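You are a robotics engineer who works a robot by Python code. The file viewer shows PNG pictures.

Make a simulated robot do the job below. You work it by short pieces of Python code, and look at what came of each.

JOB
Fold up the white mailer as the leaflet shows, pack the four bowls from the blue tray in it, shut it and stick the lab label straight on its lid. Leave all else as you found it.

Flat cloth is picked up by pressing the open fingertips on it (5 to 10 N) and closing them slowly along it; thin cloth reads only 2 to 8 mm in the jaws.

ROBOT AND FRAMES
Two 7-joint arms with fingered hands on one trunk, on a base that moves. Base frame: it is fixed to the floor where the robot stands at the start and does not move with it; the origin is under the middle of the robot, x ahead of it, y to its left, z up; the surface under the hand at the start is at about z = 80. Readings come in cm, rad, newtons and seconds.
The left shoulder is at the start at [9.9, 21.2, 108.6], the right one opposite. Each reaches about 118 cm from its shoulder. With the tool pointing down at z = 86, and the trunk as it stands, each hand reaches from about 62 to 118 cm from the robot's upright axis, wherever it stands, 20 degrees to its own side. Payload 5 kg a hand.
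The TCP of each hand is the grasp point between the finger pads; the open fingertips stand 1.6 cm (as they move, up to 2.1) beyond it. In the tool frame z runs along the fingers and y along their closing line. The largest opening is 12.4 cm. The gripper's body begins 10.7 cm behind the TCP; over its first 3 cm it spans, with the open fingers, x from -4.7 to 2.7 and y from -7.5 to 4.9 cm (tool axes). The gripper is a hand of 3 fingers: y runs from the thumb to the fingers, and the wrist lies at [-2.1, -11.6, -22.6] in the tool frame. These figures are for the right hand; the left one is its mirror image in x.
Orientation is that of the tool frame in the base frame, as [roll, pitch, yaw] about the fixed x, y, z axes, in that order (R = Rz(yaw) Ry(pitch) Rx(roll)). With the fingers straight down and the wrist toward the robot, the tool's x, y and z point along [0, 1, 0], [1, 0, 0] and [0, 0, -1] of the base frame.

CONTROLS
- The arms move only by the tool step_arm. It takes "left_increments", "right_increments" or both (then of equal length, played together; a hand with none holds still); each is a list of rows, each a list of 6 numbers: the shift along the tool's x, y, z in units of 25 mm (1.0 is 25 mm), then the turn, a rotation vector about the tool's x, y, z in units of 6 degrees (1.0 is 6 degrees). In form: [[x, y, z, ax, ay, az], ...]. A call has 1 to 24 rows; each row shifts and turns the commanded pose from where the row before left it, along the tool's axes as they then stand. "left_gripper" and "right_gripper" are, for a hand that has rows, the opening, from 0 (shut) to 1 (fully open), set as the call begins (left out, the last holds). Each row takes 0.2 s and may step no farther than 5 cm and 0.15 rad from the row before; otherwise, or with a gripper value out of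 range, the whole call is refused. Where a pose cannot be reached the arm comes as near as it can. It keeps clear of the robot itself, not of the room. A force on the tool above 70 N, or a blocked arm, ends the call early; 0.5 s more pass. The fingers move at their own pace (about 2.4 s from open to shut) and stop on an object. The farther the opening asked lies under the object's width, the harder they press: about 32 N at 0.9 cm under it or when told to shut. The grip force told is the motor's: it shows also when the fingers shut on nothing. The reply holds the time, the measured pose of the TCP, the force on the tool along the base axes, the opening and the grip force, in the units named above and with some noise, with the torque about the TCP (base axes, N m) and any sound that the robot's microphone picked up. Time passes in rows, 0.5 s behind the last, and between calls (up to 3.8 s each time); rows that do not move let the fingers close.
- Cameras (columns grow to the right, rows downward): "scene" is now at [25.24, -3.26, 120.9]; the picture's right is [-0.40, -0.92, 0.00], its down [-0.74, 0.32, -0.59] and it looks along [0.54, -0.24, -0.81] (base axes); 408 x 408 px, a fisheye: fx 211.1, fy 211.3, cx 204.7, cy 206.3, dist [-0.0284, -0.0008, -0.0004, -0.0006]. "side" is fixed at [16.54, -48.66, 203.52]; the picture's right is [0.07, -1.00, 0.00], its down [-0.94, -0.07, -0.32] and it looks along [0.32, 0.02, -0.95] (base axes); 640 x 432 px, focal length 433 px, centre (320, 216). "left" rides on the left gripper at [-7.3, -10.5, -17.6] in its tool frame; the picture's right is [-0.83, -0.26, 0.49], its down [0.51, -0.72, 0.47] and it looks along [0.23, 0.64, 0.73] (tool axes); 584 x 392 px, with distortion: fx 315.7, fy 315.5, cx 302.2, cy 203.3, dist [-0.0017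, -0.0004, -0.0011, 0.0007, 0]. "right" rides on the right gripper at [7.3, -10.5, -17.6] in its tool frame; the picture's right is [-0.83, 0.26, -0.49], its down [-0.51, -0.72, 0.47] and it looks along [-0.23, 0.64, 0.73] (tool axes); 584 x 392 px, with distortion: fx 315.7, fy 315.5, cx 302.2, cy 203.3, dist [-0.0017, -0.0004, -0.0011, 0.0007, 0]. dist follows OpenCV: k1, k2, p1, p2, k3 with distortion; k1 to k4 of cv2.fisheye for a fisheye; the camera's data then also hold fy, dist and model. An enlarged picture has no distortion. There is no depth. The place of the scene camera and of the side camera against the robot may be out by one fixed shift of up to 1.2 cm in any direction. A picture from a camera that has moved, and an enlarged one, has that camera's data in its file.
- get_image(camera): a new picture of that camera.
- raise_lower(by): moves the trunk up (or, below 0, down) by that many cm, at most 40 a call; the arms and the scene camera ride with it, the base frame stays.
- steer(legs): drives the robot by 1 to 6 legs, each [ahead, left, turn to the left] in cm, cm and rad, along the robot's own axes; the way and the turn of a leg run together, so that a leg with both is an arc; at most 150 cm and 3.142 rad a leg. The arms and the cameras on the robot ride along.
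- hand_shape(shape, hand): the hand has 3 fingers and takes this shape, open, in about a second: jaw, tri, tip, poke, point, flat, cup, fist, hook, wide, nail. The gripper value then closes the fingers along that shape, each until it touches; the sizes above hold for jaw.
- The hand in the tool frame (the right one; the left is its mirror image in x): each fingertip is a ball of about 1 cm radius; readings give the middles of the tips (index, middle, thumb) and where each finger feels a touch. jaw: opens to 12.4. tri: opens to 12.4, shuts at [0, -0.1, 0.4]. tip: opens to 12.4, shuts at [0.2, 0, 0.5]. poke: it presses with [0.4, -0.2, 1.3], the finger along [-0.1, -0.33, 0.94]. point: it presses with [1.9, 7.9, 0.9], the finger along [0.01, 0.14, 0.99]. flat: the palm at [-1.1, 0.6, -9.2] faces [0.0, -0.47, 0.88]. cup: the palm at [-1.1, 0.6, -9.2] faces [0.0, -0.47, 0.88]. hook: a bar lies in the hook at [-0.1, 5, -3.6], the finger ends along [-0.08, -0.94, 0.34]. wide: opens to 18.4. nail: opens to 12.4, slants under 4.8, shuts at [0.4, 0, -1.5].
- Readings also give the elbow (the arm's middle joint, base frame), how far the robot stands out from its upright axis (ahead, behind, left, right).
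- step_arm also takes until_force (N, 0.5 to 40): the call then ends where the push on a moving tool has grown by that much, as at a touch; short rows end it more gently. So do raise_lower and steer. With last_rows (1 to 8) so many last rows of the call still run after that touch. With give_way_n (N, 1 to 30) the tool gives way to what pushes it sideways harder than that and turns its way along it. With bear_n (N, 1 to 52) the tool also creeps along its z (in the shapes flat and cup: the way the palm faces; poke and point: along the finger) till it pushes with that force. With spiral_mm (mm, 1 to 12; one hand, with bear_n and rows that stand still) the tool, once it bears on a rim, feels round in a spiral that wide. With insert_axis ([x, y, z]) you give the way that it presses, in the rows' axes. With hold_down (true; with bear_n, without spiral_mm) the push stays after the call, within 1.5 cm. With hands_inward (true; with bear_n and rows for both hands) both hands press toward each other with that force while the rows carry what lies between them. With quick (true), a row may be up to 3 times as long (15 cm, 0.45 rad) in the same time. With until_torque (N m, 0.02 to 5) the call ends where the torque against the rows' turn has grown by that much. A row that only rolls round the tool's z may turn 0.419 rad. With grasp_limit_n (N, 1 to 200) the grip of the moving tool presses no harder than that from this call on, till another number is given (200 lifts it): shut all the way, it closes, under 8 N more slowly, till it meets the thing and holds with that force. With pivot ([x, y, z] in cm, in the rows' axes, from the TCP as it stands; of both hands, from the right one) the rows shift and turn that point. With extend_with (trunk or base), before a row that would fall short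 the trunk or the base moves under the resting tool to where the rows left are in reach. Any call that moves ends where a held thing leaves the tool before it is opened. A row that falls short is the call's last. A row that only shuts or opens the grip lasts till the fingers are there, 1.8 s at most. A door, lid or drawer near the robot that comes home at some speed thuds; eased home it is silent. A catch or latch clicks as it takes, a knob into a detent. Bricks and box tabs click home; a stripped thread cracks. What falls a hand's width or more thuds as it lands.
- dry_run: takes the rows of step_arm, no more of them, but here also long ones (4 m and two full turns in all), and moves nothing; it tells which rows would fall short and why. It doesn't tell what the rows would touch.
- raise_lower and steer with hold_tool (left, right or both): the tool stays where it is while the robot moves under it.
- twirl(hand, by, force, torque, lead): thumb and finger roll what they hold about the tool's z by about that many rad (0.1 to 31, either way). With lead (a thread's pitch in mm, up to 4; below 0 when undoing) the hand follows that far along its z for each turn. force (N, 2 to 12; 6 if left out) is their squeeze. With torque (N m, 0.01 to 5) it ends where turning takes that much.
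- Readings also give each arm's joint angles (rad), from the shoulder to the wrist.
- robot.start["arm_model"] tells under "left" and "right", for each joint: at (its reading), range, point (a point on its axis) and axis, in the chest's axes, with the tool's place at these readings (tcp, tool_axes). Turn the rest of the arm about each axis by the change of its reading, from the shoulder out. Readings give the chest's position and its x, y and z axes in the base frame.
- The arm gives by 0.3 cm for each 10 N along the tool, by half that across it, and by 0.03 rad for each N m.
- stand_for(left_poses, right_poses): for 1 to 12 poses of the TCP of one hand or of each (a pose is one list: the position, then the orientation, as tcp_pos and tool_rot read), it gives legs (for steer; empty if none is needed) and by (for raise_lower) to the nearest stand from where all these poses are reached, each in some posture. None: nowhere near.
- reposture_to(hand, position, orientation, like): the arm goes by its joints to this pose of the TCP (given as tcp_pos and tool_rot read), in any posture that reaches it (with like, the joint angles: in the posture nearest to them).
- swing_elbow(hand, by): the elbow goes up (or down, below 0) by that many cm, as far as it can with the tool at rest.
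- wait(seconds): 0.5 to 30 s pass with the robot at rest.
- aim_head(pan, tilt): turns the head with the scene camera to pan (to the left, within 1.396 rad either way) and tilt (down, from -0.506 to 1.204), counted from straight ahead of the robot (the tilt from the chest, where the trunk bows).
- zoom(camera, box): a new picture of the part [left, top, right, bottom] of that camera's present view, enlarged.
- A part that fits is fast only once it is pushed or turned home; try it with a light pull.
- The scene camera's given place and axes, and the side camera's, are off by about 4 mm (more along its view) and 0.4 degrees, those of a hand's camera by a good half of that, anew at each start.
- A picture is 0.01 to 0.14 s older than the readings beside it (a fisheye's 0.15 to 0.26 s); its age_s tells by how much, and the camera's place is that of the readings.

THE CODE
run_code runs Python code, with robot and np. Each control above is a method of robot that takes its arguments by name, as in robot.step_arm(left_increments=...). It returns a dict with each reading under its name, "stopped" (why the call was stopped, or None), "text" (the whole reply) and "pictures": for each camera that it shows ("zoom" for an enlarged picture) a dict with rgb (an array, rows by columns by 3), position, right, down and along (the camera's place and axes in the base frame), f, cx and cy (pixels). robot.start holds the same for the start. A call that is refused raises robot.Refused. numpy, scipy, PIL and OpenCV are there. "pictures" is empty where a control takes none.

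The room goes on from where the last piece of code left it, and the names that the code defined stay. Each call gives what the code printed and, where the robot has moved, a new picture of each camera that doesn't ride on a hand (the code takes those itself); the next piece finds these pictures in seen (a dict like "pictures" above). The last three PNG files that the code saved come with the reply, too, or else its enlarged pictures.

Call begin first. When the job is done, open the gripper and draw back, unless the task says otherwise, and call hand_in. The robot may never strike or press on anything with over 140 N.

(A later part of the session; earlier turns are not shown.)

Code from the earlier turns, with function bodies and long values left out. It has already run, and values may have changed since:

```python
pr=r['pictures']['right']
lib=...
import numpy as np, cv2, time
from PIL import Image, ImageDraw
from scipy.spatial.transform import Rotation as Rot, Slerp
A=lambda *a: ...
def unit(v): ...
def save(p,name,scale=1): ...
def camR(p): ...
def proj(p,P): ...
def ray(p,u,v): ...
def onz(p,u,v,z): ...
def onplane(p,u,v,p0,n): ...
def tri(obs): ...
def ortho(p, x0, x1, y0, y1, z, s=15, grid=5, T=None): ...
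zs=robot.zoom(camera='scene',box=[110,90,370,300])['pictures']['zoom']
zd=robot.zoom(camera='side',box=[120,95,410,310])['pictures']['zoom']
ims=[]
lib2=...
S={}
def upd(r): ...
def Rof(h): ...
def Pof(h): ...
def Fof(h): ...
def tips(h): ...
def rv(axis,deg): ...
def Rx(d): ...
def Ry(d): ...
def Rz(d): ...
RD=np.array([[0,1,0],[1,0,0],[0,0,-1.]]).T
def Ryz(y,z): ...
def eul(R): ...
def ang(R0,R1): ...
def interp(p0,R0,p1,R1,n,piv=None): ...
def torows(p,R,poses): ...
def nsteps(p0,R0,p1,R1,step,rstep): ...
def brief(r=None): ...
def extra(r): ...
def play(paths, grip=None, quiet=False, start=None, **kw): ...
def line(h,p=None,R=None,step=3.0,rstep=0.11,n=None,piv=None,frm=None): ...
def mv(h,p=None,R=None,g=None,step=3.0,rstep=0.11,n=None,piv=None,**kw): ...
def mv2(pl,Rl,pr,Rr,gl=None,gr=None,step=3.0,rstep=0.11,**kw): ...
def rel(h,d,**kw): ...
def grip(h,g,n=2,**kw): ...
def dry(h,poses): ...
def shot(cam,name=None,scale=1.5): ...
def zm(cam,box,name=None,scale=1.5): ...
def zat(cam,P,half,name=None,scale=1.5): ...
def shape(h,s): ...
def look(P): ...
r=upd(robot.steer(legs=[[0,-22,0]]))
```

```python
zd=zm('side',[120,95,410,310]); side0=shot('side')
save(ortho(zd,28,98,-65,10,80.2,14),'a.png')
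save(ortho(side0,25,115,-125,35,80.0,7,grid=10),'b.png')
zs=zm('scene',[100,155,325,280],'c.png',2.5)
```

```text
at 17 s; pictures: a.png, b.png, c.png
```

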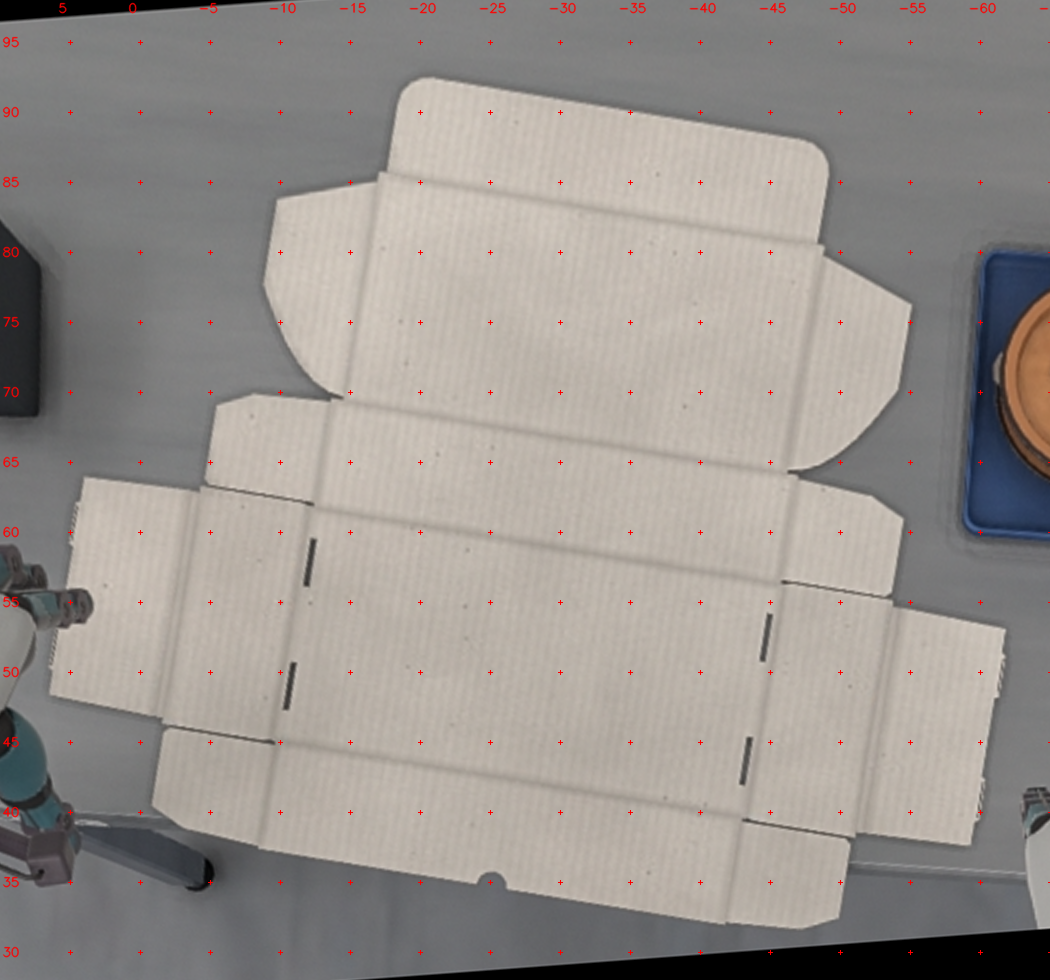

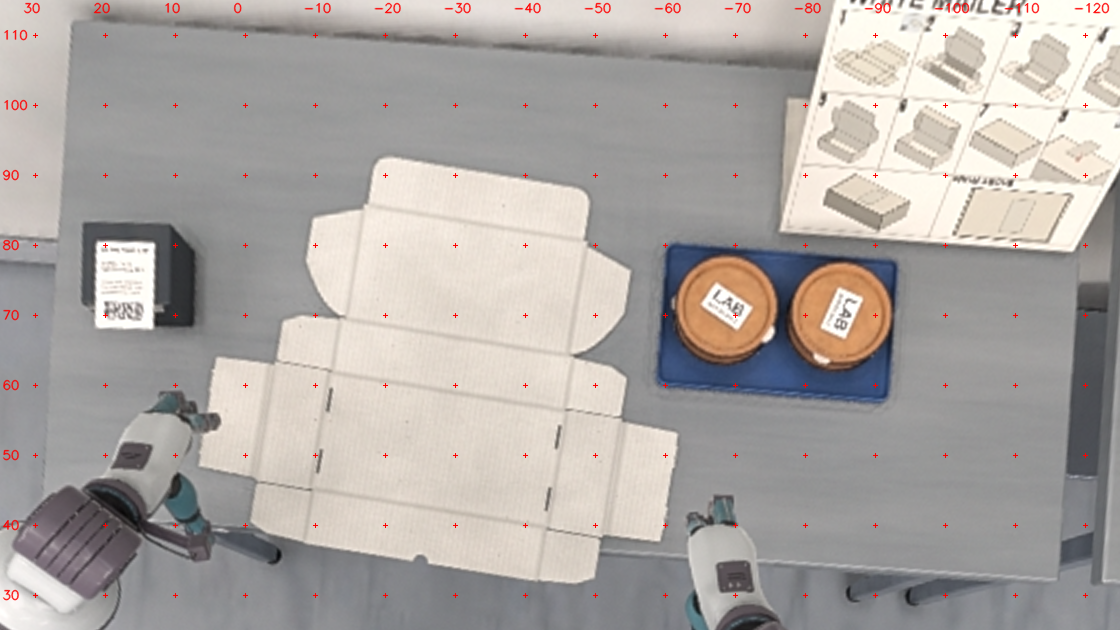

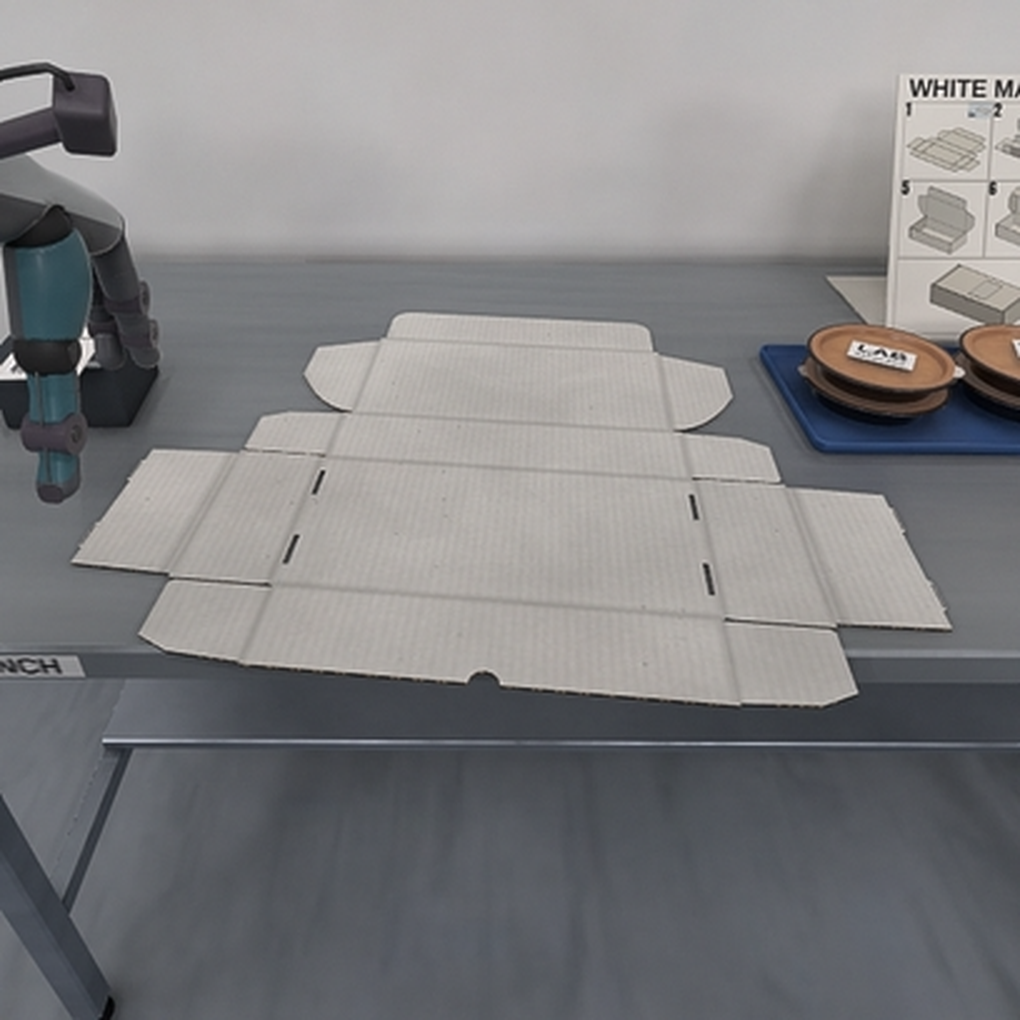

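```python
R1=Rz(80)@RD
print(dry('right',line('right',[35,-25,100],R1,n=20)))
r=mv('right',[35,-25,100],R1)
print(Rof('right'),S['right_joint angles'],S['right_elbow'])
look([35,-28,105])
ims=[]
for s in ['jaw','tip','nail','poke','point','flat','hook','fist']:
    shape('right',s)
    p=zat('scene',[35,-28,107],17)
    im=np.ascontiguousarray(p['rgb']); cv2.putText(im,s,(5,20),0,0.7,(255,0,0),2); ims.append(im)
    print(s,S['right_opening'],S['right_fingertips'])
save(np.vstack([np.hstack(ims[:4]),np.hstack(ims[4:])]),'a.png')
```

```text
every row is in reach
right fingertips at the last pose, as now bent (base frame): [[35.3, -17.9, 99.7], [37.8, -18.2, 99.6], [33.7, -32.1, 99.9]]
  > right joints allow a turn about the tool's z of: [0.524, -1.222]
  L p [41.13 -2.92 98.32] F [0.  0.5 0. ] T [ 0.   -0.02 -0.02] open 12.36 grip 0.0 jaw touch 
  R p [ 34.91 -24.76  99.92] F [-0.8  0.6 -0.6] T [ 0.02 -0.03  0.  ] open 12.35 grip 0.0 jaw touch 
[[-0.98  0.17  0.  ]
 [ 0.17  0.98  0.  ]
 [-0.    0.   -1.  ]] [-0.22, 2.395, 0.99, 2.018, 2.318, -0.726, -0.494] [11.16, -72.92, 131.67]
jaw 12.35 [[0.88, 7.05, 0.45], [-1.59, 7.16, 0.45], [-0.03, -7.25, 0.19]]
tip 11.93 [[0.1, 6.72, 0.37], [-1.31, -0.39, -5.1], [-0.03, -7.25, 0.19]]
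nail 11.93 [[0.1, 6.72, 0.37], [-1.31, -0.42, -5.75], [-0.03, -7.25, 0.19]]
poke 0.0 [[0.31, 0.6, 0.57], [-1.3, -0.37, -5.06], [1.64, 0.06, -4.3]]
point 0.0 [[1.83, 8.05, -0.1], [-1.33, -0.93, -6.33], [2.28, 3.9, -3.35]]
flat 11.91 [[1.6, 11.52, -2.53], [-1.48, 12.77, -2.04], [5.34, 6.86, -5.77]]
hook 3.98 [[1.2, 4.26, -2.13], [-1.57, 4.73, -1.22], [6.01, 6.12, -5.28]]
fist 0.0 [[0.77, -0.65, -6.75], [-1.37, -0.85, -6.64], [2.72, 2.46, -2.41]]
at 31 s; pictures: scene, side, a.png
```

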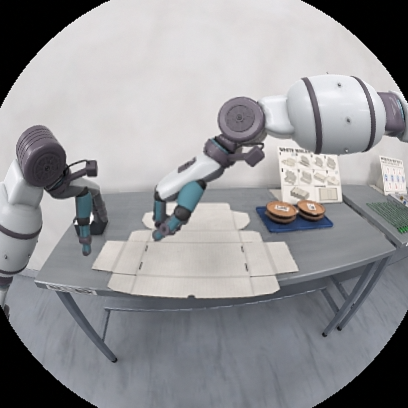

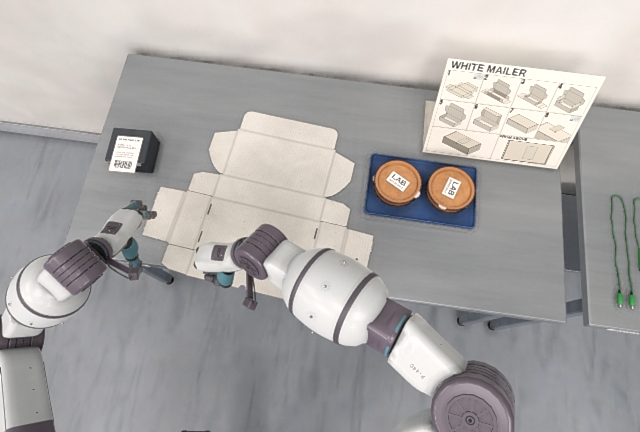

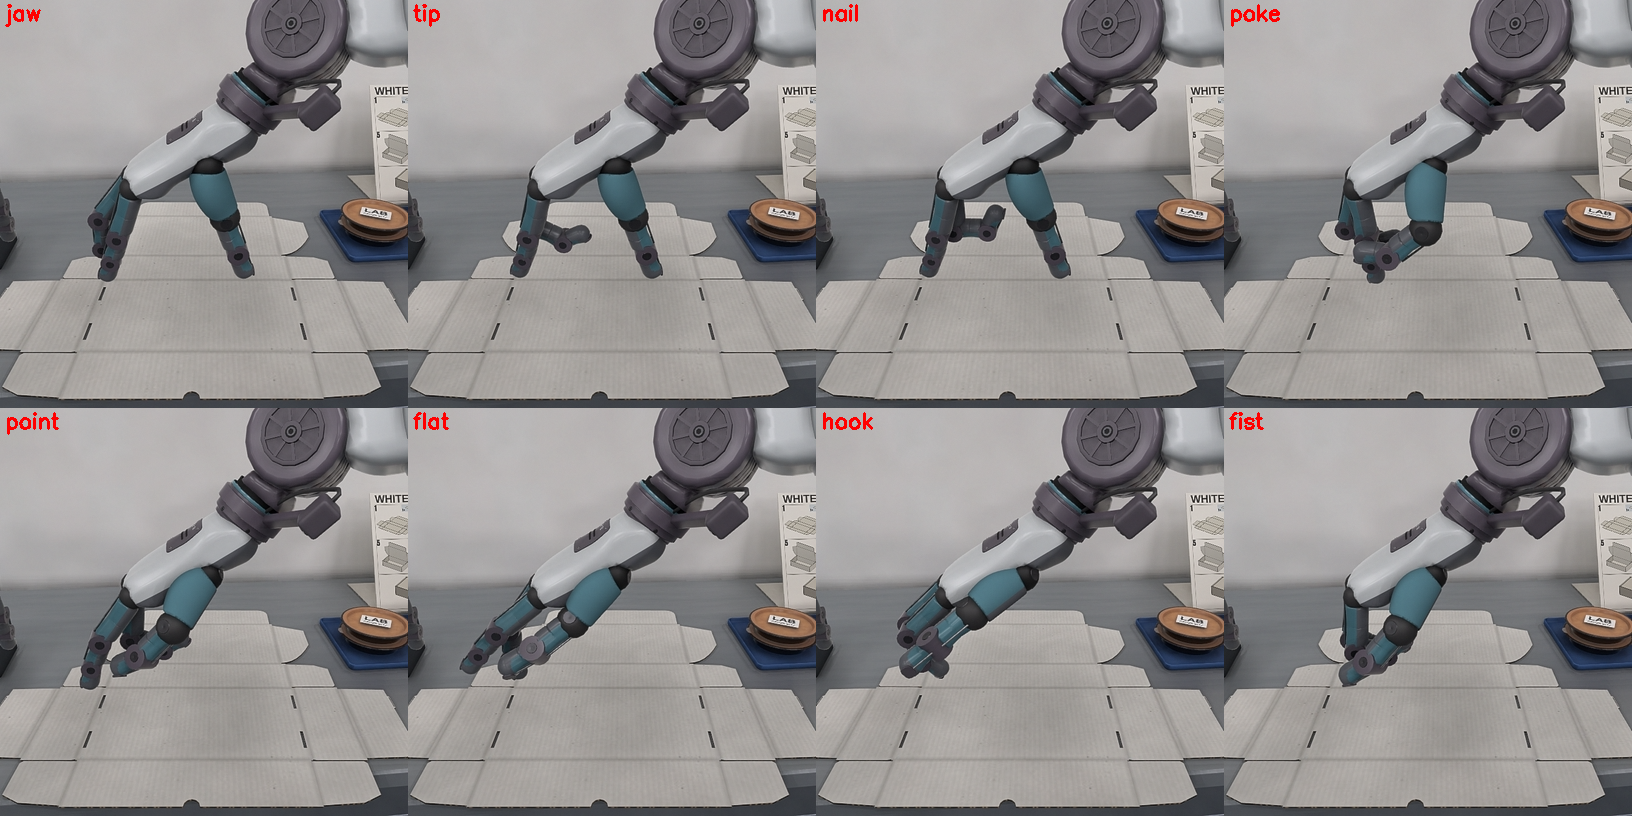

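```python
shape('right','nail')
mv('right',[27,-22,108],Rz(90)@RD)
look([27,-22,110])
ims=[]
for g in [1,0.55,0.38,0.25,0.12,0.0]:
    grip('right',g,n=4)
    p=zat('scene',Pof('right')+[0,0,2.5],8 if g>0.5 else 6)
    im=np.ascontiguousarray(p['rgb']); cv2.putText(im,str(g),(5,20),0,0.7,(255,0,0),2); ims.append(im)
    print(g,S['right_opening'],S['right_fingertips'])
save(np.vstack([np.hstack(ims[:3]),np.hstack(ims[3:])]),'a.png',1.3)
```

```text
> right joints allow a turn about the tool's z of: [1.745, -1.047]
  L p [41.09 -3.02 98.26] F [ 0.3 -0.6 -0.7] T [-0.01 -0.05 -0.02] open 12.36 grip 0.1 jaw touch 
  R p [ 27.14 -22.13 108.4 ] F [-0.4  0.2  0. ] T [ 0.03 -0.04 -0.04] open 11.06 grip 0.0 nail touch 
  > left_mean force: [-0.14, 0.03, 0.0]
  > right_mean force: [-0.02, 0.12, 0.07]
  > right joints allow a turn about the tool's z of: [1.745, -1.047]
  L p [41.08 -3.01 98.31] F [ 0.6 -0.7  0.7] T [0.02 0.   0.  ] open 12.36 grip 0.1 jaw touch 
  R p [ 27.11 -22.09 108.28] F [-0.8  0.2 -0.8] T [0.01 0.01 0.  ] open 11.06 grip 0.0 nail touch 
1 11.06 [[0.02, 7.05, 0.24], [-1.34, -0.45, -5.63], [0.0, -7.16, 0.19]]
  > left_mean force: [0.05, -0.02, -0.13]
  > right_mean force: [-0.03, -0.1, -0.13]
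  > right joints allow a turn about the tool's z of: [1.745, -1.047]
  L p [41.08 -3.01 98.31] F [ 0.3 -1.  -0.4] T [0.   0.02 0.04] open 12.36 grip 0.1 jaw touch 
  R p [ 27.11 -22.09 108.27] F [0.1 0.3 0.5] T [-0.01  0.    0.02] open 6.99 grip 0.0 nail touch 
0.55 6.99 [[0.07, 4.39, 0.2], [-1.34, -0.45, -5.63], [-0.19, -4.46, 0.13]]
  > left_mean force: [-0.1, 0.07, -0.2]
  > right_mean force: [0.04, -0.03, 0.03]
  > right joints allow a turn about the tool's z of: [1.745, -1.047]
  L p [41.08 -3.01 98.31] F [ 0.   0.8 -1.2] T [-0.01 -0.05  0.02] open 12.36 grip 0.1 jaw touch 
  R p [ 27.11 -22.09 108.27] F [-1.2 -0.5  0.6] T [ 0.02 -0.02  0.01] open 4.75 grip 0.1 nail touch 
0.38 4.75 [[0.28, 3.35, -1.43], [-1.29, -0.36, -5.71], [0.22, -3.42, -1.54]]
  > left_mean force: [0.11, -0.07, -0.05]
  > right_mean force: [-0.1, -0.11, 0.22]
  > right joints allow a turn about the tool's z of: [1.745, -1.047]
  L p [41.08 -3.01 98.31] F [ 0.1  1.2 -0.1] T [ 0.02  0.   -0.01] open 12.36 grip 0.0 jaw touch 
  R p [ 27.11 -22.09 108.27] F [-0.2  0.1  0.7] T [-0.01  0.03  0.01] open 3.16 grip 0.0 nail touch 
0.25 3.16 [[0.45, 2.55, -1.41], [-1.24, -0.38, -5.64], [0.3, -2.69, -1.67]]
  > left_mean force: [0.02, -0.01, -0.05]
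  > right_mean force: [-0.01, -0.02, 0.05]
  > right joints allow a turn about the tool's z of: [1.745, -1.047]
  L p [41.08 -3.01 98.31] F [ 0.  -0.1 -0.4] T [ 0.02 -0.01 -0.02] open 12.36 grip 0.0 jaw touch 
  R p [ 27.11 -22.09 108.27] F [0.1 0.  0.5] T [-0.02  0.03 -0.01] open 1.62 grip 0.2 nail touch 
0.12 1.62 [[0.47, 1.85, -1.52], [-1.37, -0.44, -5.73], [0.35, -1.78, -1.65]]
  > left_mean force: [0.01, 0.1, -0.09]
  > right_mean force: [-0.13, -0.09, -0.06]
  > right joints allow a turn about the tool's z of: [1.745, -1.047]
  L p [41.08 -3.01 98.31] F [ 0.2 -0.6 -0.4] T [ 0.   -0.02  0.  ] open 12.36 grip 0.0 jaw touch 
  R p [ 27.11 -22.09 108.27] F [-0.7  0.4  0. ] T [-0.02  0.   -0.03] open 0.0 grip 31.7 nail touch 
0.0 0.0 [[0.67, 0.57, -1.61], [-1.24, -0.39, -6.64], [0.29, -0.75, -1.75]]
at 45 s; pictures: scene, side, a.png
```

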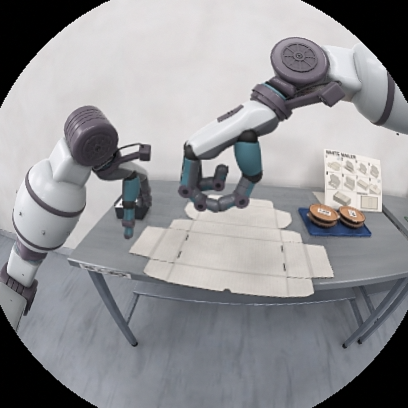

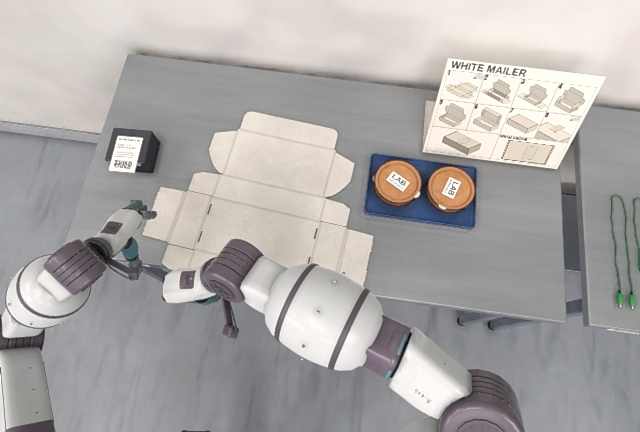

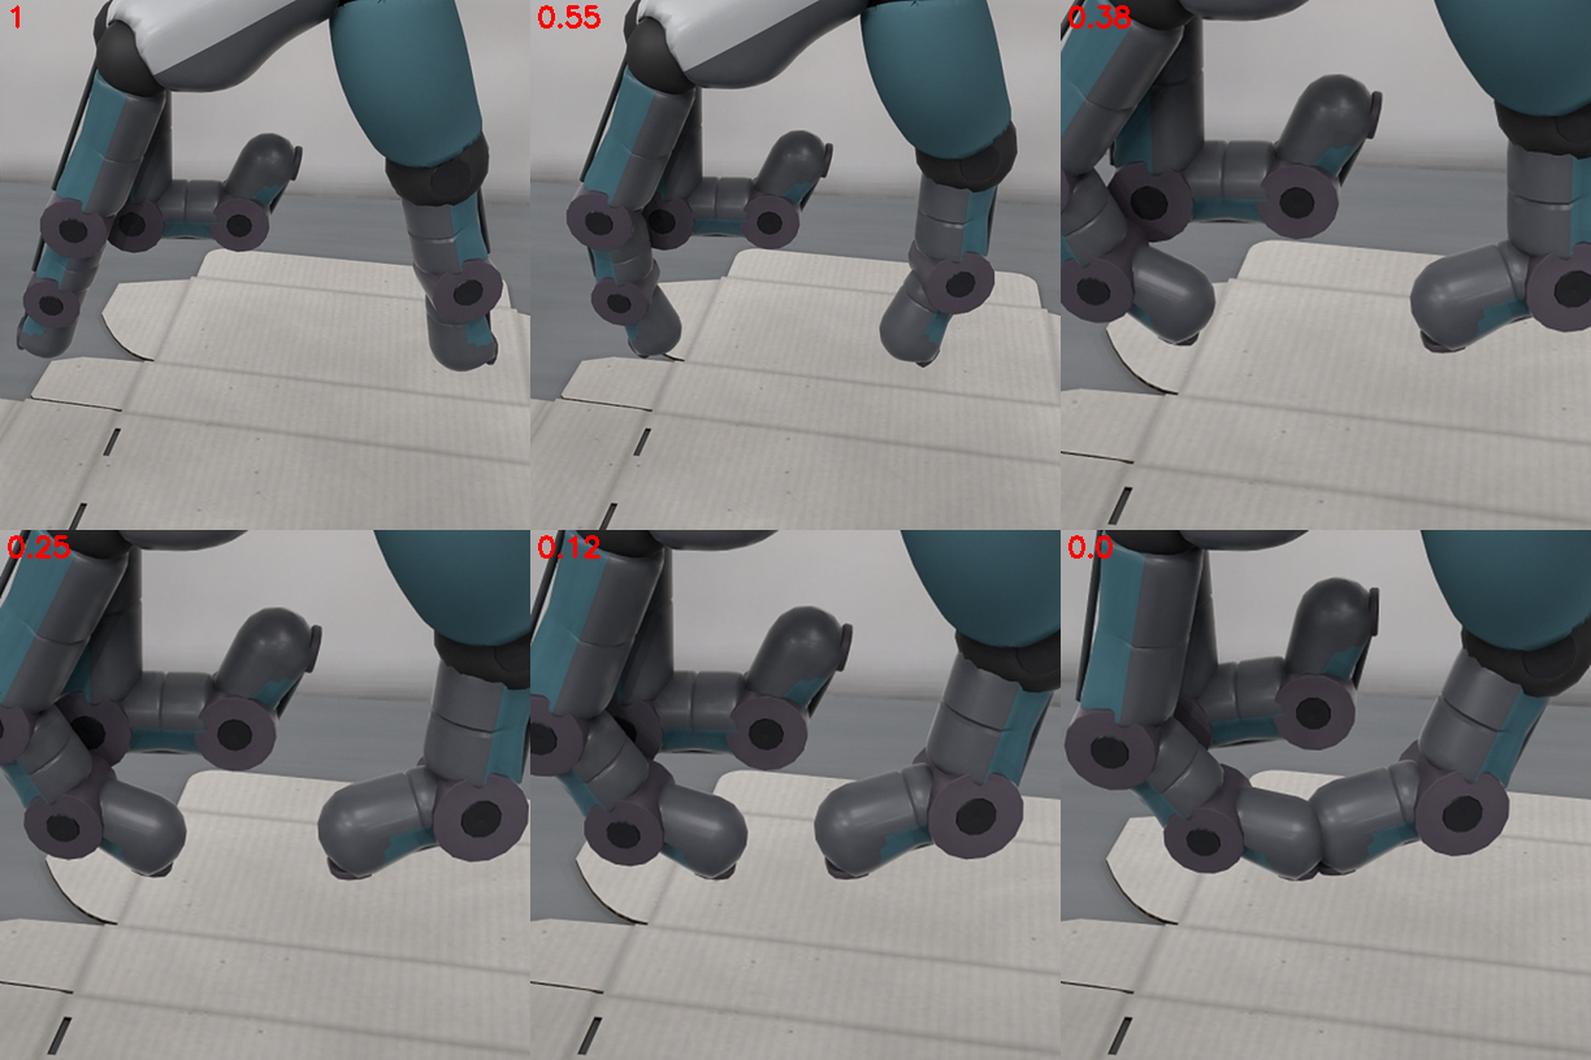

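```python
BOX={'o':A(50.5,-28.2,80.0),'yaw':-9.2}
def B(u,v,w=0): return BOX['o']+Rz(BOX['yaw'])@A(u,v,w)
def RB(): return Rz(BOX['yaw'])
def toB(P): return (np.asarray(P)-BOX['o'])@RB()
grip('right',1,n=1)
shape('right','flat')
mv('right',[15,-42,100],Rz(10)@RD)
RL=RB()@Rz(-65)@RD
print(dry('left',line('left',B(2,6,12),RL,n=10)+[(B(2,6,1),RL)]))
mv('left',B(2,6,12),RL)
print(S['left_joint angles'],S['left_elbow'],S['right_joint angles'],S['right_elbow'])
look(B(0,0,3))
pl=shot('left','l.png'); pr=shot('right','r.png')
```

```text
> left_mean force: [0.09, 0.0, -0.03]
  > right_mean force: [-0.1, 0.07, -0.02]
  > right joints allow a turn about the tool's z of: [1.745, -1.047]
  L p [41.08 -3.01 98.31] F [-0.1 -0.7  0.4] T [-0.03 -0.02 -0.02] open 12.36 grip 0.0 jaw touch 
  R p [ 27.11 -22.09 108.27] F [-0.8 -0.6  0.8] T [ 0.    0.02 -0.01] open 11.1 grip 0.1 nail touch 
  > right hand out of reach, approached as far as the arm can: row 8 (row 8: joint 4 at its end (1 is at the shoulder); short by 0.6 cm and 0.035 rad)
  > right joints allow a turn about the tool's z of: [0.0, -3.84]
  L p [41.06 -3.03 98.33] F [ 0.2 -0.2 -0.2] T [-0.01 -0.02  0.  ] open 12.36 grip 0.0 jaw touch 
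  R p [ 20.06 -34.22 103.36] F [-0.2  0.2  0.4] T [-0.02 -0.03  0.02] open 0.0 grip 0.1 flat touch 
every row is in reach
left fingertips at the last pose, as now bent (base frame): [[54.6, -29.6, 80.6], [57.0, -29.0, 80.5], [51.5, -15.6, 80.9]]
  > left joints allow a turn about the tool's z of: [2.443, -3.665]
  L p [ 53.56 -22.55  92.15] F [0.3 0.5 0.9] T [ 0.01 -0.06 -0.01] open 12.36 grip 0.0 jaw touch 
  R p [ 20.05 -34.12 103.36] F [-0.4  0.5 -0.1] T [0.02 0.01 0.02] open 0.0 grip 0.2 flat touch 
[1.785, 0.377, -0.768, 1.518, 1.344, -1.543, -0.394] [24.49, 14.94, 92.48] [0.38, 2.155, 0.653, 2.51, 1.84, -0.73, 0.574] [-8.13, -81.23, 135.62]
at 58 s; pictures: scene, side, l.png, r.png
```

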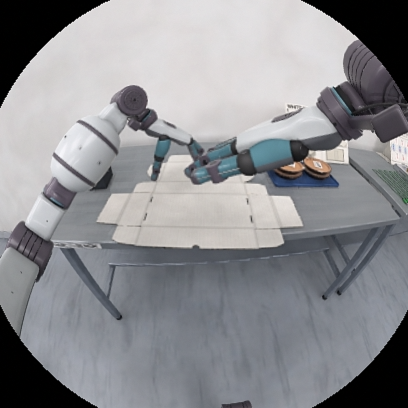

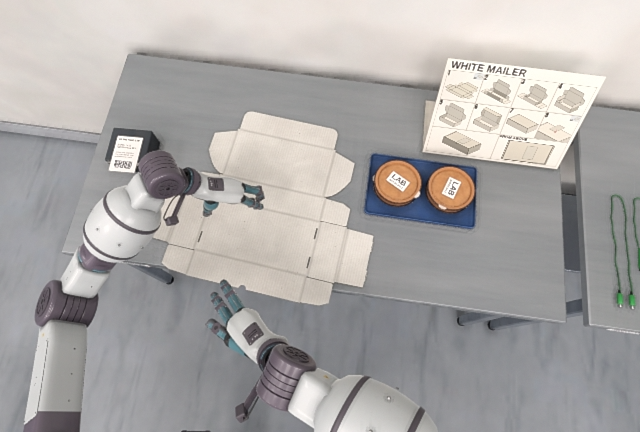

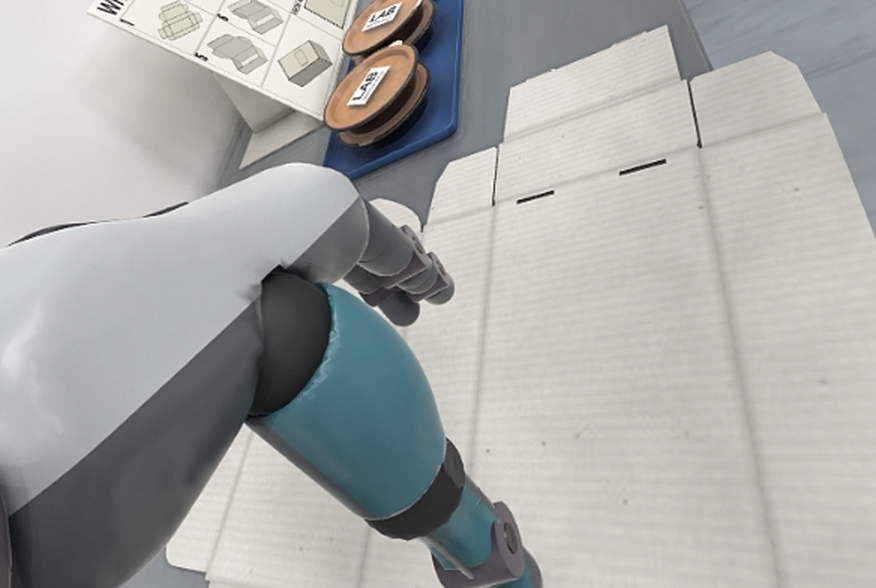

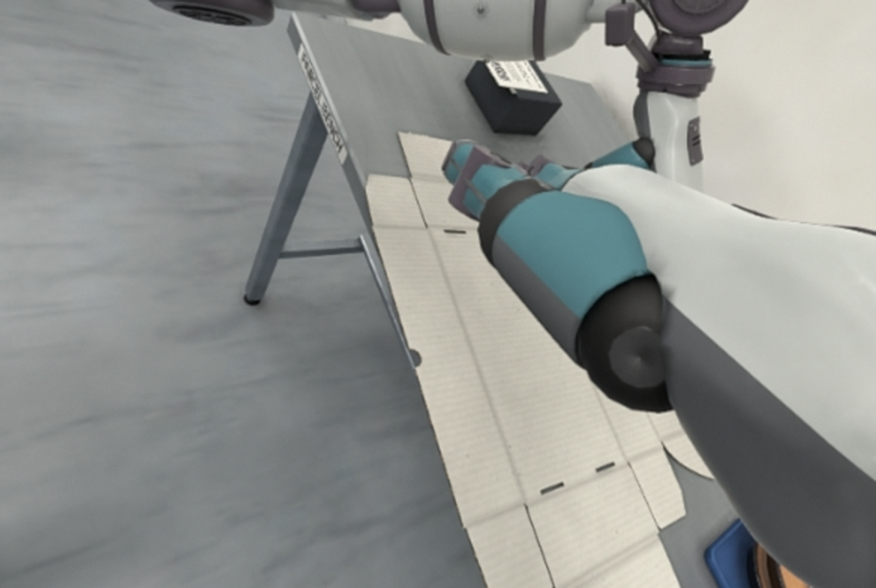

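```python
lib3=r'''
AM=robot.start['arm_model']
def fk_chest(h,q):
    m=AM[h]; R=np.eye(3); t=np.zeros(3); pts=[]; axs=[]
    for i in range(7):
        p=np.array(m['point'][i]); a=unit(m['axis'][i])
        pts.append(R@p+t); axs.append(R@a)
        Ri=Rot.from_rotvec(a*(q[i]-m['at'][i])).as_matrix()
        t=R@(p-Ri@p)+t; R=R@Ri
    return np.array(pts),np.array(axs),R@np.array(m['tcp'])+t,R@np.array(m['tool_axes']).T
def chest(): return np.array(S['chest position']),np.array(S['chest axes']).T
def fk(h,q=None,ch=None):
    q=S[h+'_joint angles'] if q is None else q
    c,C=chest() if ch is None else ch
    pts,axs,p,R=fk_chest(h,q)
    return pts@C.T+c,axs@C.T,C@p+c,C@R
def ik(h,p,R,q0=None,ch=None,it=80,elb=None):
    q=np.array(S[h+'_joint angles'] if q0 is None else q0,float); rg=np.array(AM[h]['range'])
    for _ in range(it):
        pts,axs,pp,RR=fk(h,q,ch)
        e=np.r_[(p-pp)/30,Rot.from_matrix(R@RR.T).as_rotvec()]
        J=np.vstack([np.cross(axs,pp-pts).T/30,axs.T])
        lock=np.ones(7)
        for k in range(3):
            Jl=J*lock; Jp=Jl.T@np.linalg.inv(Jl@Jl.T+1e-3*np.eye(6))
            mid=rg.mean(1); hw=(rg[:,1]-rg[:,0])/2; g=-((q-mid)/hw)**7*0.1
            dq=Jp@e+(np.eye(7)-Jp@Jl)@(g*lock)
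            bad=((q+dq<rg[:,0])|(q+dq>rg[:,1]))&(lock>0)&((np.abs(q-rg[:,0])<1e-4)|(np.abs(q-rg[:,1])<1e-4))
            if not bad.any(): break
            lock[bad]=0
        dq*=min(1,0.3/np.abs(dq).max()); q=np.clip(q+dq,rg[:,0],rg[:,1])
    pts,axs,pp,RR=fk(h,q,ch)
    return q,np.linalg.norm(p-pp),ang(R,RR),pts
def armrep(h):
    pts,axs,p,R=fk(h); print(h,'q',np.array(S[h+'_joint angles']),'elbow',pts[3],'wrist',pts[5],'fk err',p-Pof(h))
'''
open('lib3.py','w').write(lib3); exec(lib3)
armrep('left'); armrep('right')
r=upd(robot.raise_lower(by=12)); extra(r); brief(); print(S['chest position'],S['chest axes'])
r=upd(robot.steer(legs=[[-10,-2,-0.06]])); extra(r); print(S['robot x, y, heading'])
r=upd(robot.swing_elbow(hand='left',by=25)); extra(r); brief()
armrep('left'); armrep('right')
look(B(0,0,3))
```

```text
left q [ 1.78  0.38 -0.77  1.52  1.34 -1.54 -0.39] elbow [24.36 15.17 92.62] wrist [ 52.54 -10.91 114.73] fk err [ 0.11  0.05 -0.01]
right q [ 0.38  2.15  0.65  2.51  1.84 -0.73  0.57] elbow [ -8.07 -81.29 135.25] wrist [ 13.13 -43.55 125.85] fk err [ 0.05  0.13 -0.02]
  L p [ 53.56 -22.48 103.81] F [-0.5  0.1  0.7] T [ 0.   -0.02  0.04] open 12.36 grip 0.0 jaw touch 
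  R p [ 20.12 -34.16 115.21] F [ 0.1 -0.2  0.4] T [-0.03  0.02 -0.02] open 0.0 grip 0.1 flat touch 
[-21.69, -21.45, 120.96] [[0.8656, 0.0033, -0.5007], [-0.0037, 1.0, 0.0001], [0.5007, 0.0018, 0.8656]]
[-38.16, -23.27, -0.062]
  L p [ 43.28 -29.33 104.07] F [0.3 0.  0.3] T [-0.02 -0.02  0.01] open 12.36 grip 0.0 jaw touch 
  R p [  9.09 -38.71 115.33] F [-0.4  0.3  0. ] T [ 0.   -0.03  0.01] open 0.0 grip 0.1 flat touch 
left q [ 2.27  0.54 -1.7   1.45  2.   -0.96 -0.49] elbow [ 14.51  16.49 126.89] wrist [ 42.83 -17.6  126.62] fk err [-0.01 -0.01 -0.01]
right q [ 0.29  2.2   0.61  2.46  1.89 -0.69  0.52] elbow [-23.57 -82.85 148.43] wrist [  1.56 -47.94 137.85] fk err [ 0.06 -0.21 -0.03]
at 65 s; pictures: scene, side
```

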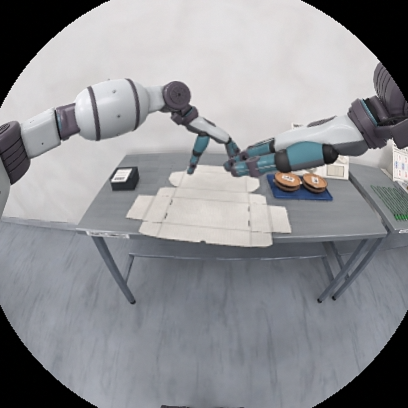

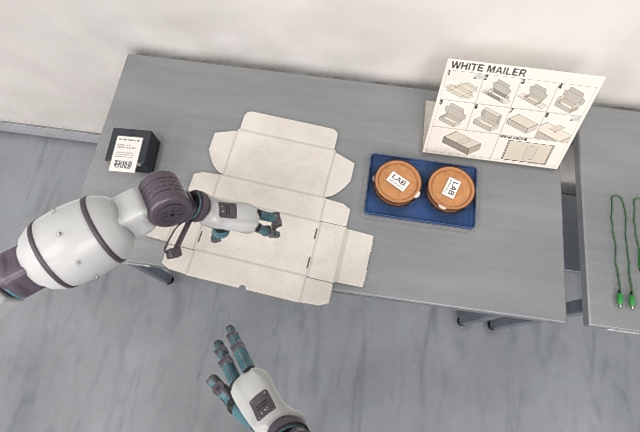

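```python
RL=RB()@Rz(-80)@RD@Rx(-1.2)
print((np.array(S['left_fingertips'])@RL.T))
mv('left',B(2.5,5,5),RL)
r=mv('left',B(2.5,5,0),RL,step=0.3,until_force=4)
print(r['text'])
print(tips('left'))
```

```text
[[-0.82 -7.18 -0.2 ]
 [ 1.66 -7.23 -0.33]
 [-0.03  7.24 -0.28]]
  > left joints allow a turn about the tool's z of: [0.524, -3.491]
  L p [ 54.04 -23.53  84.87] F [0.7 0.1 0.2] T [-0.01  0.01  0.01] open 12.36 grip 0.1 jaw touch 
  R p [  9.23 -38.78 115.23] F [ 0.3 -0.9  0.1] T [0.05 0.04 0.03] open 0.0 grip 0.0 flat touch 
  > left_touch: [-, -, [0.01, -7.27, 1.23]]
  > left joints allow a turn about the tool's z of: [0.524, -0.873]
  > stopped in row 13 (left hand): the force on the tool changed by as much as was asked; the commanded pose now lies on the row's line, as far along as the tool got
  L p [ 53.6  -23.76  81.74] F [ 0.4 -0.2  0.8] T [ 0.06  0.   -0.01] open 12.35 grip 0.1 jaw touch [None, None, [0.01, -7.27, 1.23]]
  R p [  9.11 -38.78 115.36] F [-0.4  0.1 -0.4] T [-0.03 -0.02 -0.05] open 0.0 grip 0.0 flat touch 
t: 70.0
left_tcp_pos: [53.6, -23.76, 81.74]
left_tool_rot: [3.117, -0.001, 0.015]
left_ft_force: [0.4, -0.2, 0.8]
left_wrist_torque: [0.06, 0.0, -0.01]
left_opening: 12.35
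left_grasp_force: 0.1
left_shape: jaw
left_fingertips: [[-0.92, 7.16, 0.35], [1.56, 7.24, 0.48], [0.07, -7.24, 0.13]]
left_touch: [-, -, [0.01, -7.27, 1.23]]
left_joint angles: [1.916, 0.37, -1.597, 0.873, 2.128, -1.077, -1.201]
left_elbow: [17.1, 8.84, 111.88]
right_tcp_pos: [9.11, -38.78, 115.36]
right_tool_rot: [-3.141, -0.005, 2.253]
right_ft_force: [-0.4, 0.1, -0.4]
right_wrist_torque: [-0.03, -0.02, -0.05]
right_opening: 0.0
right_grasp_force: 0.0
right_shape: flat
right_fingertips: [[1.68, 11.92, -3.03], [-1.48, 13.11, -2.48], [5.13, 6.97, -5.84]]
right_joint angles: [0.284, 2.204, 0.613, 2.464, 1.883, -0.682, 0.517]
right_elbow: [-23.75, -82.42, 148.67]
left joints allow a turn about the tool's z of: [0.524, -0.873]
trunk travel left (down, up): [-39.6, 16.8]
robot x, y, heading: [-38.17, -23.27, -0.062]
stands out: [98.7, 27.2, 43.1, 67.5]
chest position: [-31.89, -23.55, 121.13]
chest axes: [[0.8649, -0.0498, -0.4995], [0.0575, 0.9983, 0.0], [0.4987, -0.0287, 0.8663]]
head pan, tilt: [0.028, 0.684]
stopped in row 13 (left hand): the force on the tool changed by as much as was asked; the commanded pose now lies on the row's line, as far along as the tool got
[[ 52.79 -30.94  81.57]
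 [ 55.27 -30.99  81.44]
 [ 53.56 -16.53  81.43]]
at 70 s; pictures: scene, side
```

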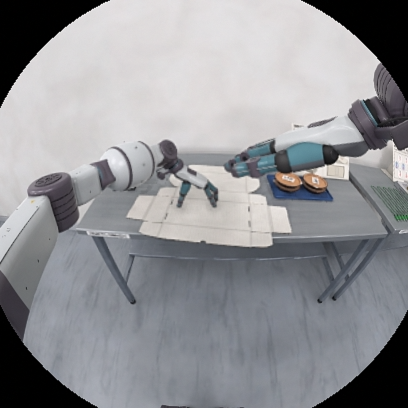

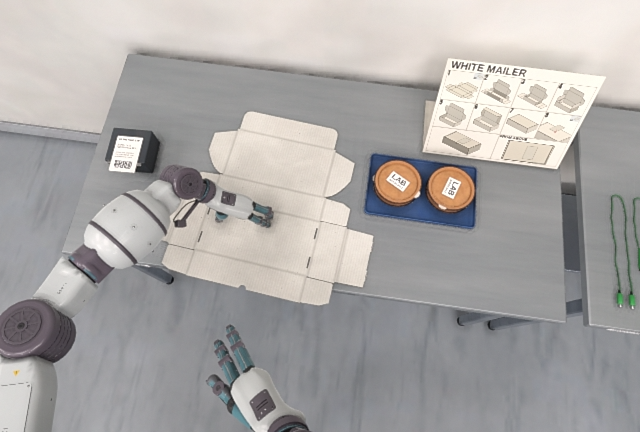

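```python
def hold(h,n=12,rows=4,**kw):
    r=upd(robot.step_arm(**{h+'_increments':[[0]*6]*rows},bear_n=n,hold_down=True,**kw)); extra(r); brief(); return r
r=hold('left',12)
print(tips('left'),S['left_fingertips'])
BOX['o'][2]=80.2
def tipto(h,P,R,i=1): return np.asarray(P,float)-R@np.array(S[h+'_fingertips'][i])
RR=RB()@Rz(10)@RD@Rx(-10)
print(RR, RR@A(0,0.87,0.5))
print(dry('right',line('right',tipto('right',B(-20,-8,10),RR),RR,n=15)+[(tipto('right',B(-20,-8,-3),RR),RR),(tipto('right',B(-14,-8,-3),RR),RR),(tipto('right',B(-4,-8,5),RR),RR)]))
```

```text
> left_mean force: [-0.21, 0.76, 8.71]
  > left_still pressing with: 12
  > left_touch: [-, [1.12, 7.4, 1.54], [0.02, -7.27, 1.06]]
  > right_mean force: [-0.01, 0.42, -0.03]
  > left joints allow a turn about the tool's z of: [0.524, -0.698]
  L p [ 53.59 -23.73  81.58] F [ 0.   1.7 12.5] T [-0.21 -0.07 -0.01] open 12.35 grip 0.1 jaw touch [None, [1.12, 7.4, 1.54], [0.02, -7.27, 1.06]]
  R p [  9.03 -38.78 115.45] F [ 0.1 -0.3 -0.5] T [-0.01  0.03  0.01] open 0.0 grip 0.0 flat touch 
[[ 52.8  -30.91  81.44]
 [ 55.28 -30.8   81.34]
 [ 53.42 -16.45  81.21]] [[-0.92, 7.16, 0.35], [1.56, 7.09, 0.46], [-0.04, -7.29, 0.15]]
[[-0.01  0.98  0.17]
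 [ 1.    0.01  0.  ]
 [ 0.    0.17 -0.98]] [ 0.94  0.01 -0.34]
right hand would fall short: row 3, 4, 5, 6, 7, 8, 9, 10, 11, 12, 13, 14, 15, 16 (row 3: joint 4 at its end (1 is at the shoulder); short by 2.2 cm and 0.052 rad; another posture of the arm reaches the last pose; with extend_with the robot looks for a place from which the rows are in reach)
right fingertips at the last pose, as now bent (base frame): [[44.0, -32.4, 85.4], [45.4, -35.5, 85.0], [38.6, -29.0, 87.3]]
at 71 s; pictures: scene, side
```

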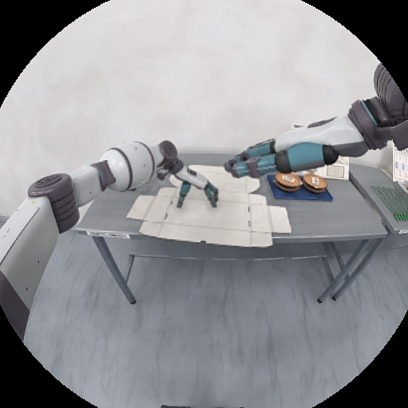

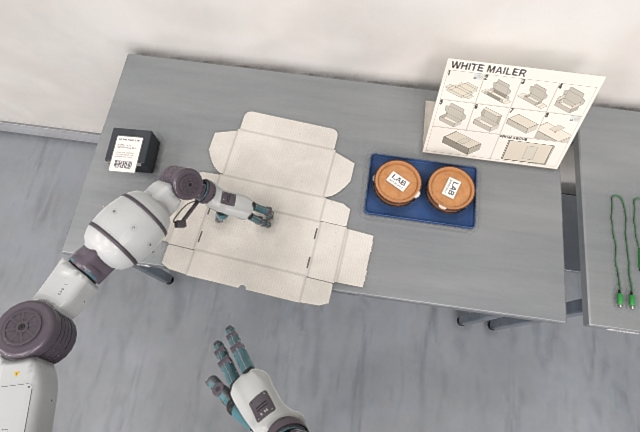

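```python
def chain(h,wps,step=3.0,rstep=0.11,piv=None):
    out=[]; frm=(Pof(h),Rof(h))
    for p,R in wps:
        p=frm[0] if p is None else np.asarray(p,float); R=frm[1] if R is None else R
        out+=line(h,p,R,step,rstep,frm=frm,piv=piv); frm=(p,R)
    return out
def dryc(h,wps):
    ps=chain(h,wps,step=8,rstep=0.3)
    if len(ps)>24: ps=[(np.asarray(p,float),R) for p,R in wps]
    return dry(h,ps)
for yaw,pit in [(10,-10),(25,-10),(25,0),(40,-10)]:
    RR=RB()@Rz(yaw)@RD@Rx(pit)
    w=[(A(14,-40,97),Rof('right')),(tipto('right',B(-20,-8,5),RR),RR),(tipto('right',B(-20,-8,-3),RR),RR),(tipto('right',B(-14,-8,-3),RR),RR),(tipto('right',B(-4,-8,5),RR),RR)]
    print(yaw,pit,dryc('right',w))
```

```text
10 -10 every row is in reach
right fingertips at the last pose, as now bent (base frame): [[44.0, -32.4, 85.3], [45.4, -35.5, 85.0], [38.6, -29.0, 87.2]]
25 -10 every row is in reach
right fingertips at the last pose, as now bent (base frame): [[43.3, -32.9, 85.4], [45.4, -35.5, 85.0], [37.1, -31.0, 87.2]]
25 0 every row is in reach
right fingertips at the last pose, as now bent (base frame): [[43.4, -32.8, 85.6], [45.4, -35.5, 85.0], [37.6, -30.8, 88.4]]
40 -10 every row is in reach
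right fingertips at the last pose, as now bent (base frame): [[42.7, -33.5, 85.4], [45.4, -35.5, 85.0], [36.2, -33.2, 87.2]]
at 71 s; pictures: scene, side
```

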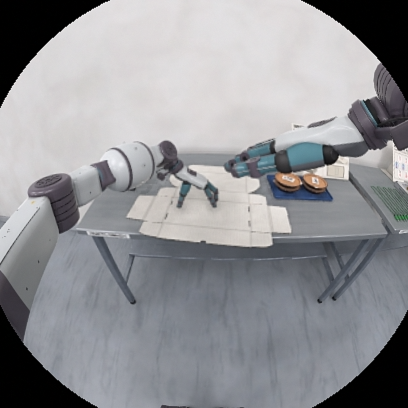

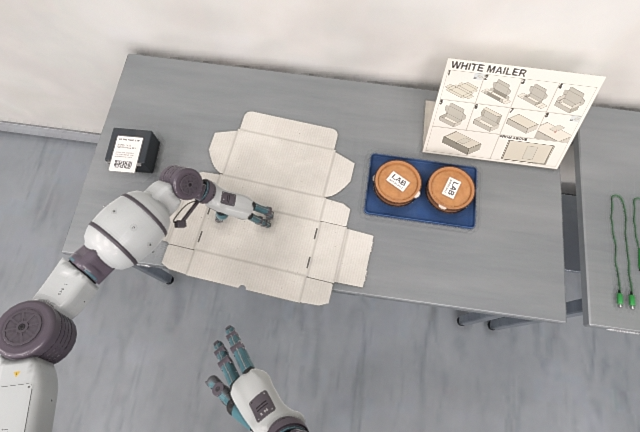

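```python
RR=RB()@Rz(10)@RD@Rx(-10)
play({'right':chain('right',[(A(14,-40,97),Rof('right')),(tipto('right',B(-21,-8,5),RR),RR)])})
mv('right',tipto('right',B(-20,-8,-3),RR),RR)
mv('right',tipto('right',B(-14.5,-8,-3),RR),RR,step=1,until_force=5)
print(toB(tips('right'))); armrep('right')
shot('right','r.png'); zat('side',B(-8,0,0),25,'a.png'); zat('scene',B(-8,-3,0),22,'b.png',2)
```

```text
> left_still pressing with: 12
  > left_touch: [-, [1.08, 7.6, 1.48], [-0.43, -7.67, 1.06]]
  > right joints allow a turn about the tool's z of: [0.349, -1.396]
  L p [ 53.72 -23.63  81.68] F [-0.4  3.5 12.2] T [ 0.   -0.08 -0.15] open 11.49 grip 0.1 jaw touch [None, [1.08, 7.6, 1.48], [-0.43, -7.67, 1.06]]
  R p [ 16.13 -31.67  80.54] F [-0.4  0.8  0. ] T [ 0.02  0.03 -0.02] open 0.0 grip 0.1 flat touch 
  > left_still pressing with: 12
  > left_touch: [-, [1.03, 7.44, 1.64], [-0.34, -7.54, 1.11]]
  > right joints allow a turn about the tool's z of: [0.0, -1.396]
  L p [ 53.52 -23.73  81.61] F [-0.5  2.5 12.2] T [-0.17 -0.06 -0.05] open 11.58 grip 0.1 jaw touch [None, [1.03, 7.44, 1.64], [-0.34, -7.54, 1.11]]
  R p [ 16.86 -31.22  72.34] F [-0.4 -0.2 -0.2] T [ 0.   -0.01  0.01] open 0.0 grip 0.2 flat touch 
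  > left_still pressing with: 12
  > left_touch: [-, [1.17, 7.6, 1.62], [-0.31, -7.49, 1.08]]
  > right_touch: [-, [-1.62, 11.18, -5.8], -]
  > right joints allow a turn about the tool's z of: [0.175, -1.222]
  L p [ 53.55 -23.73  81.61] F [-0.8  2.2 11.2] T [-0.09 -0.06  0.02] open 11.56 grip 0.2 jaw touch [None, [1.17, 7.6, 1.62], [-0.31, -7.49, 1.08]]
  R p [ 22.28 -32.6   72.41] F [-0.3  0.2 -0.6] T [-0.01 -0.03 -0.01] open 0.0 grip 0.1 flat touch [None, [-1.62, 11.18, -5.8], None]
[[-16.4   -5.25  -2.74]
 [-14.72  -8.17  -3.28]
 [-22.29  -2.79  -0.83]]
right q [-1.08  2.54  0.88  2.19  0.22 -1.27  2.04] elbow [  7.83 -71.9  116.67] wrist [  7.06 -34.78  92.51] fk err [ 0.06  0.14 -0.11]
at 80 s; pictures: scene, side, r.png, a.png, b.png
```

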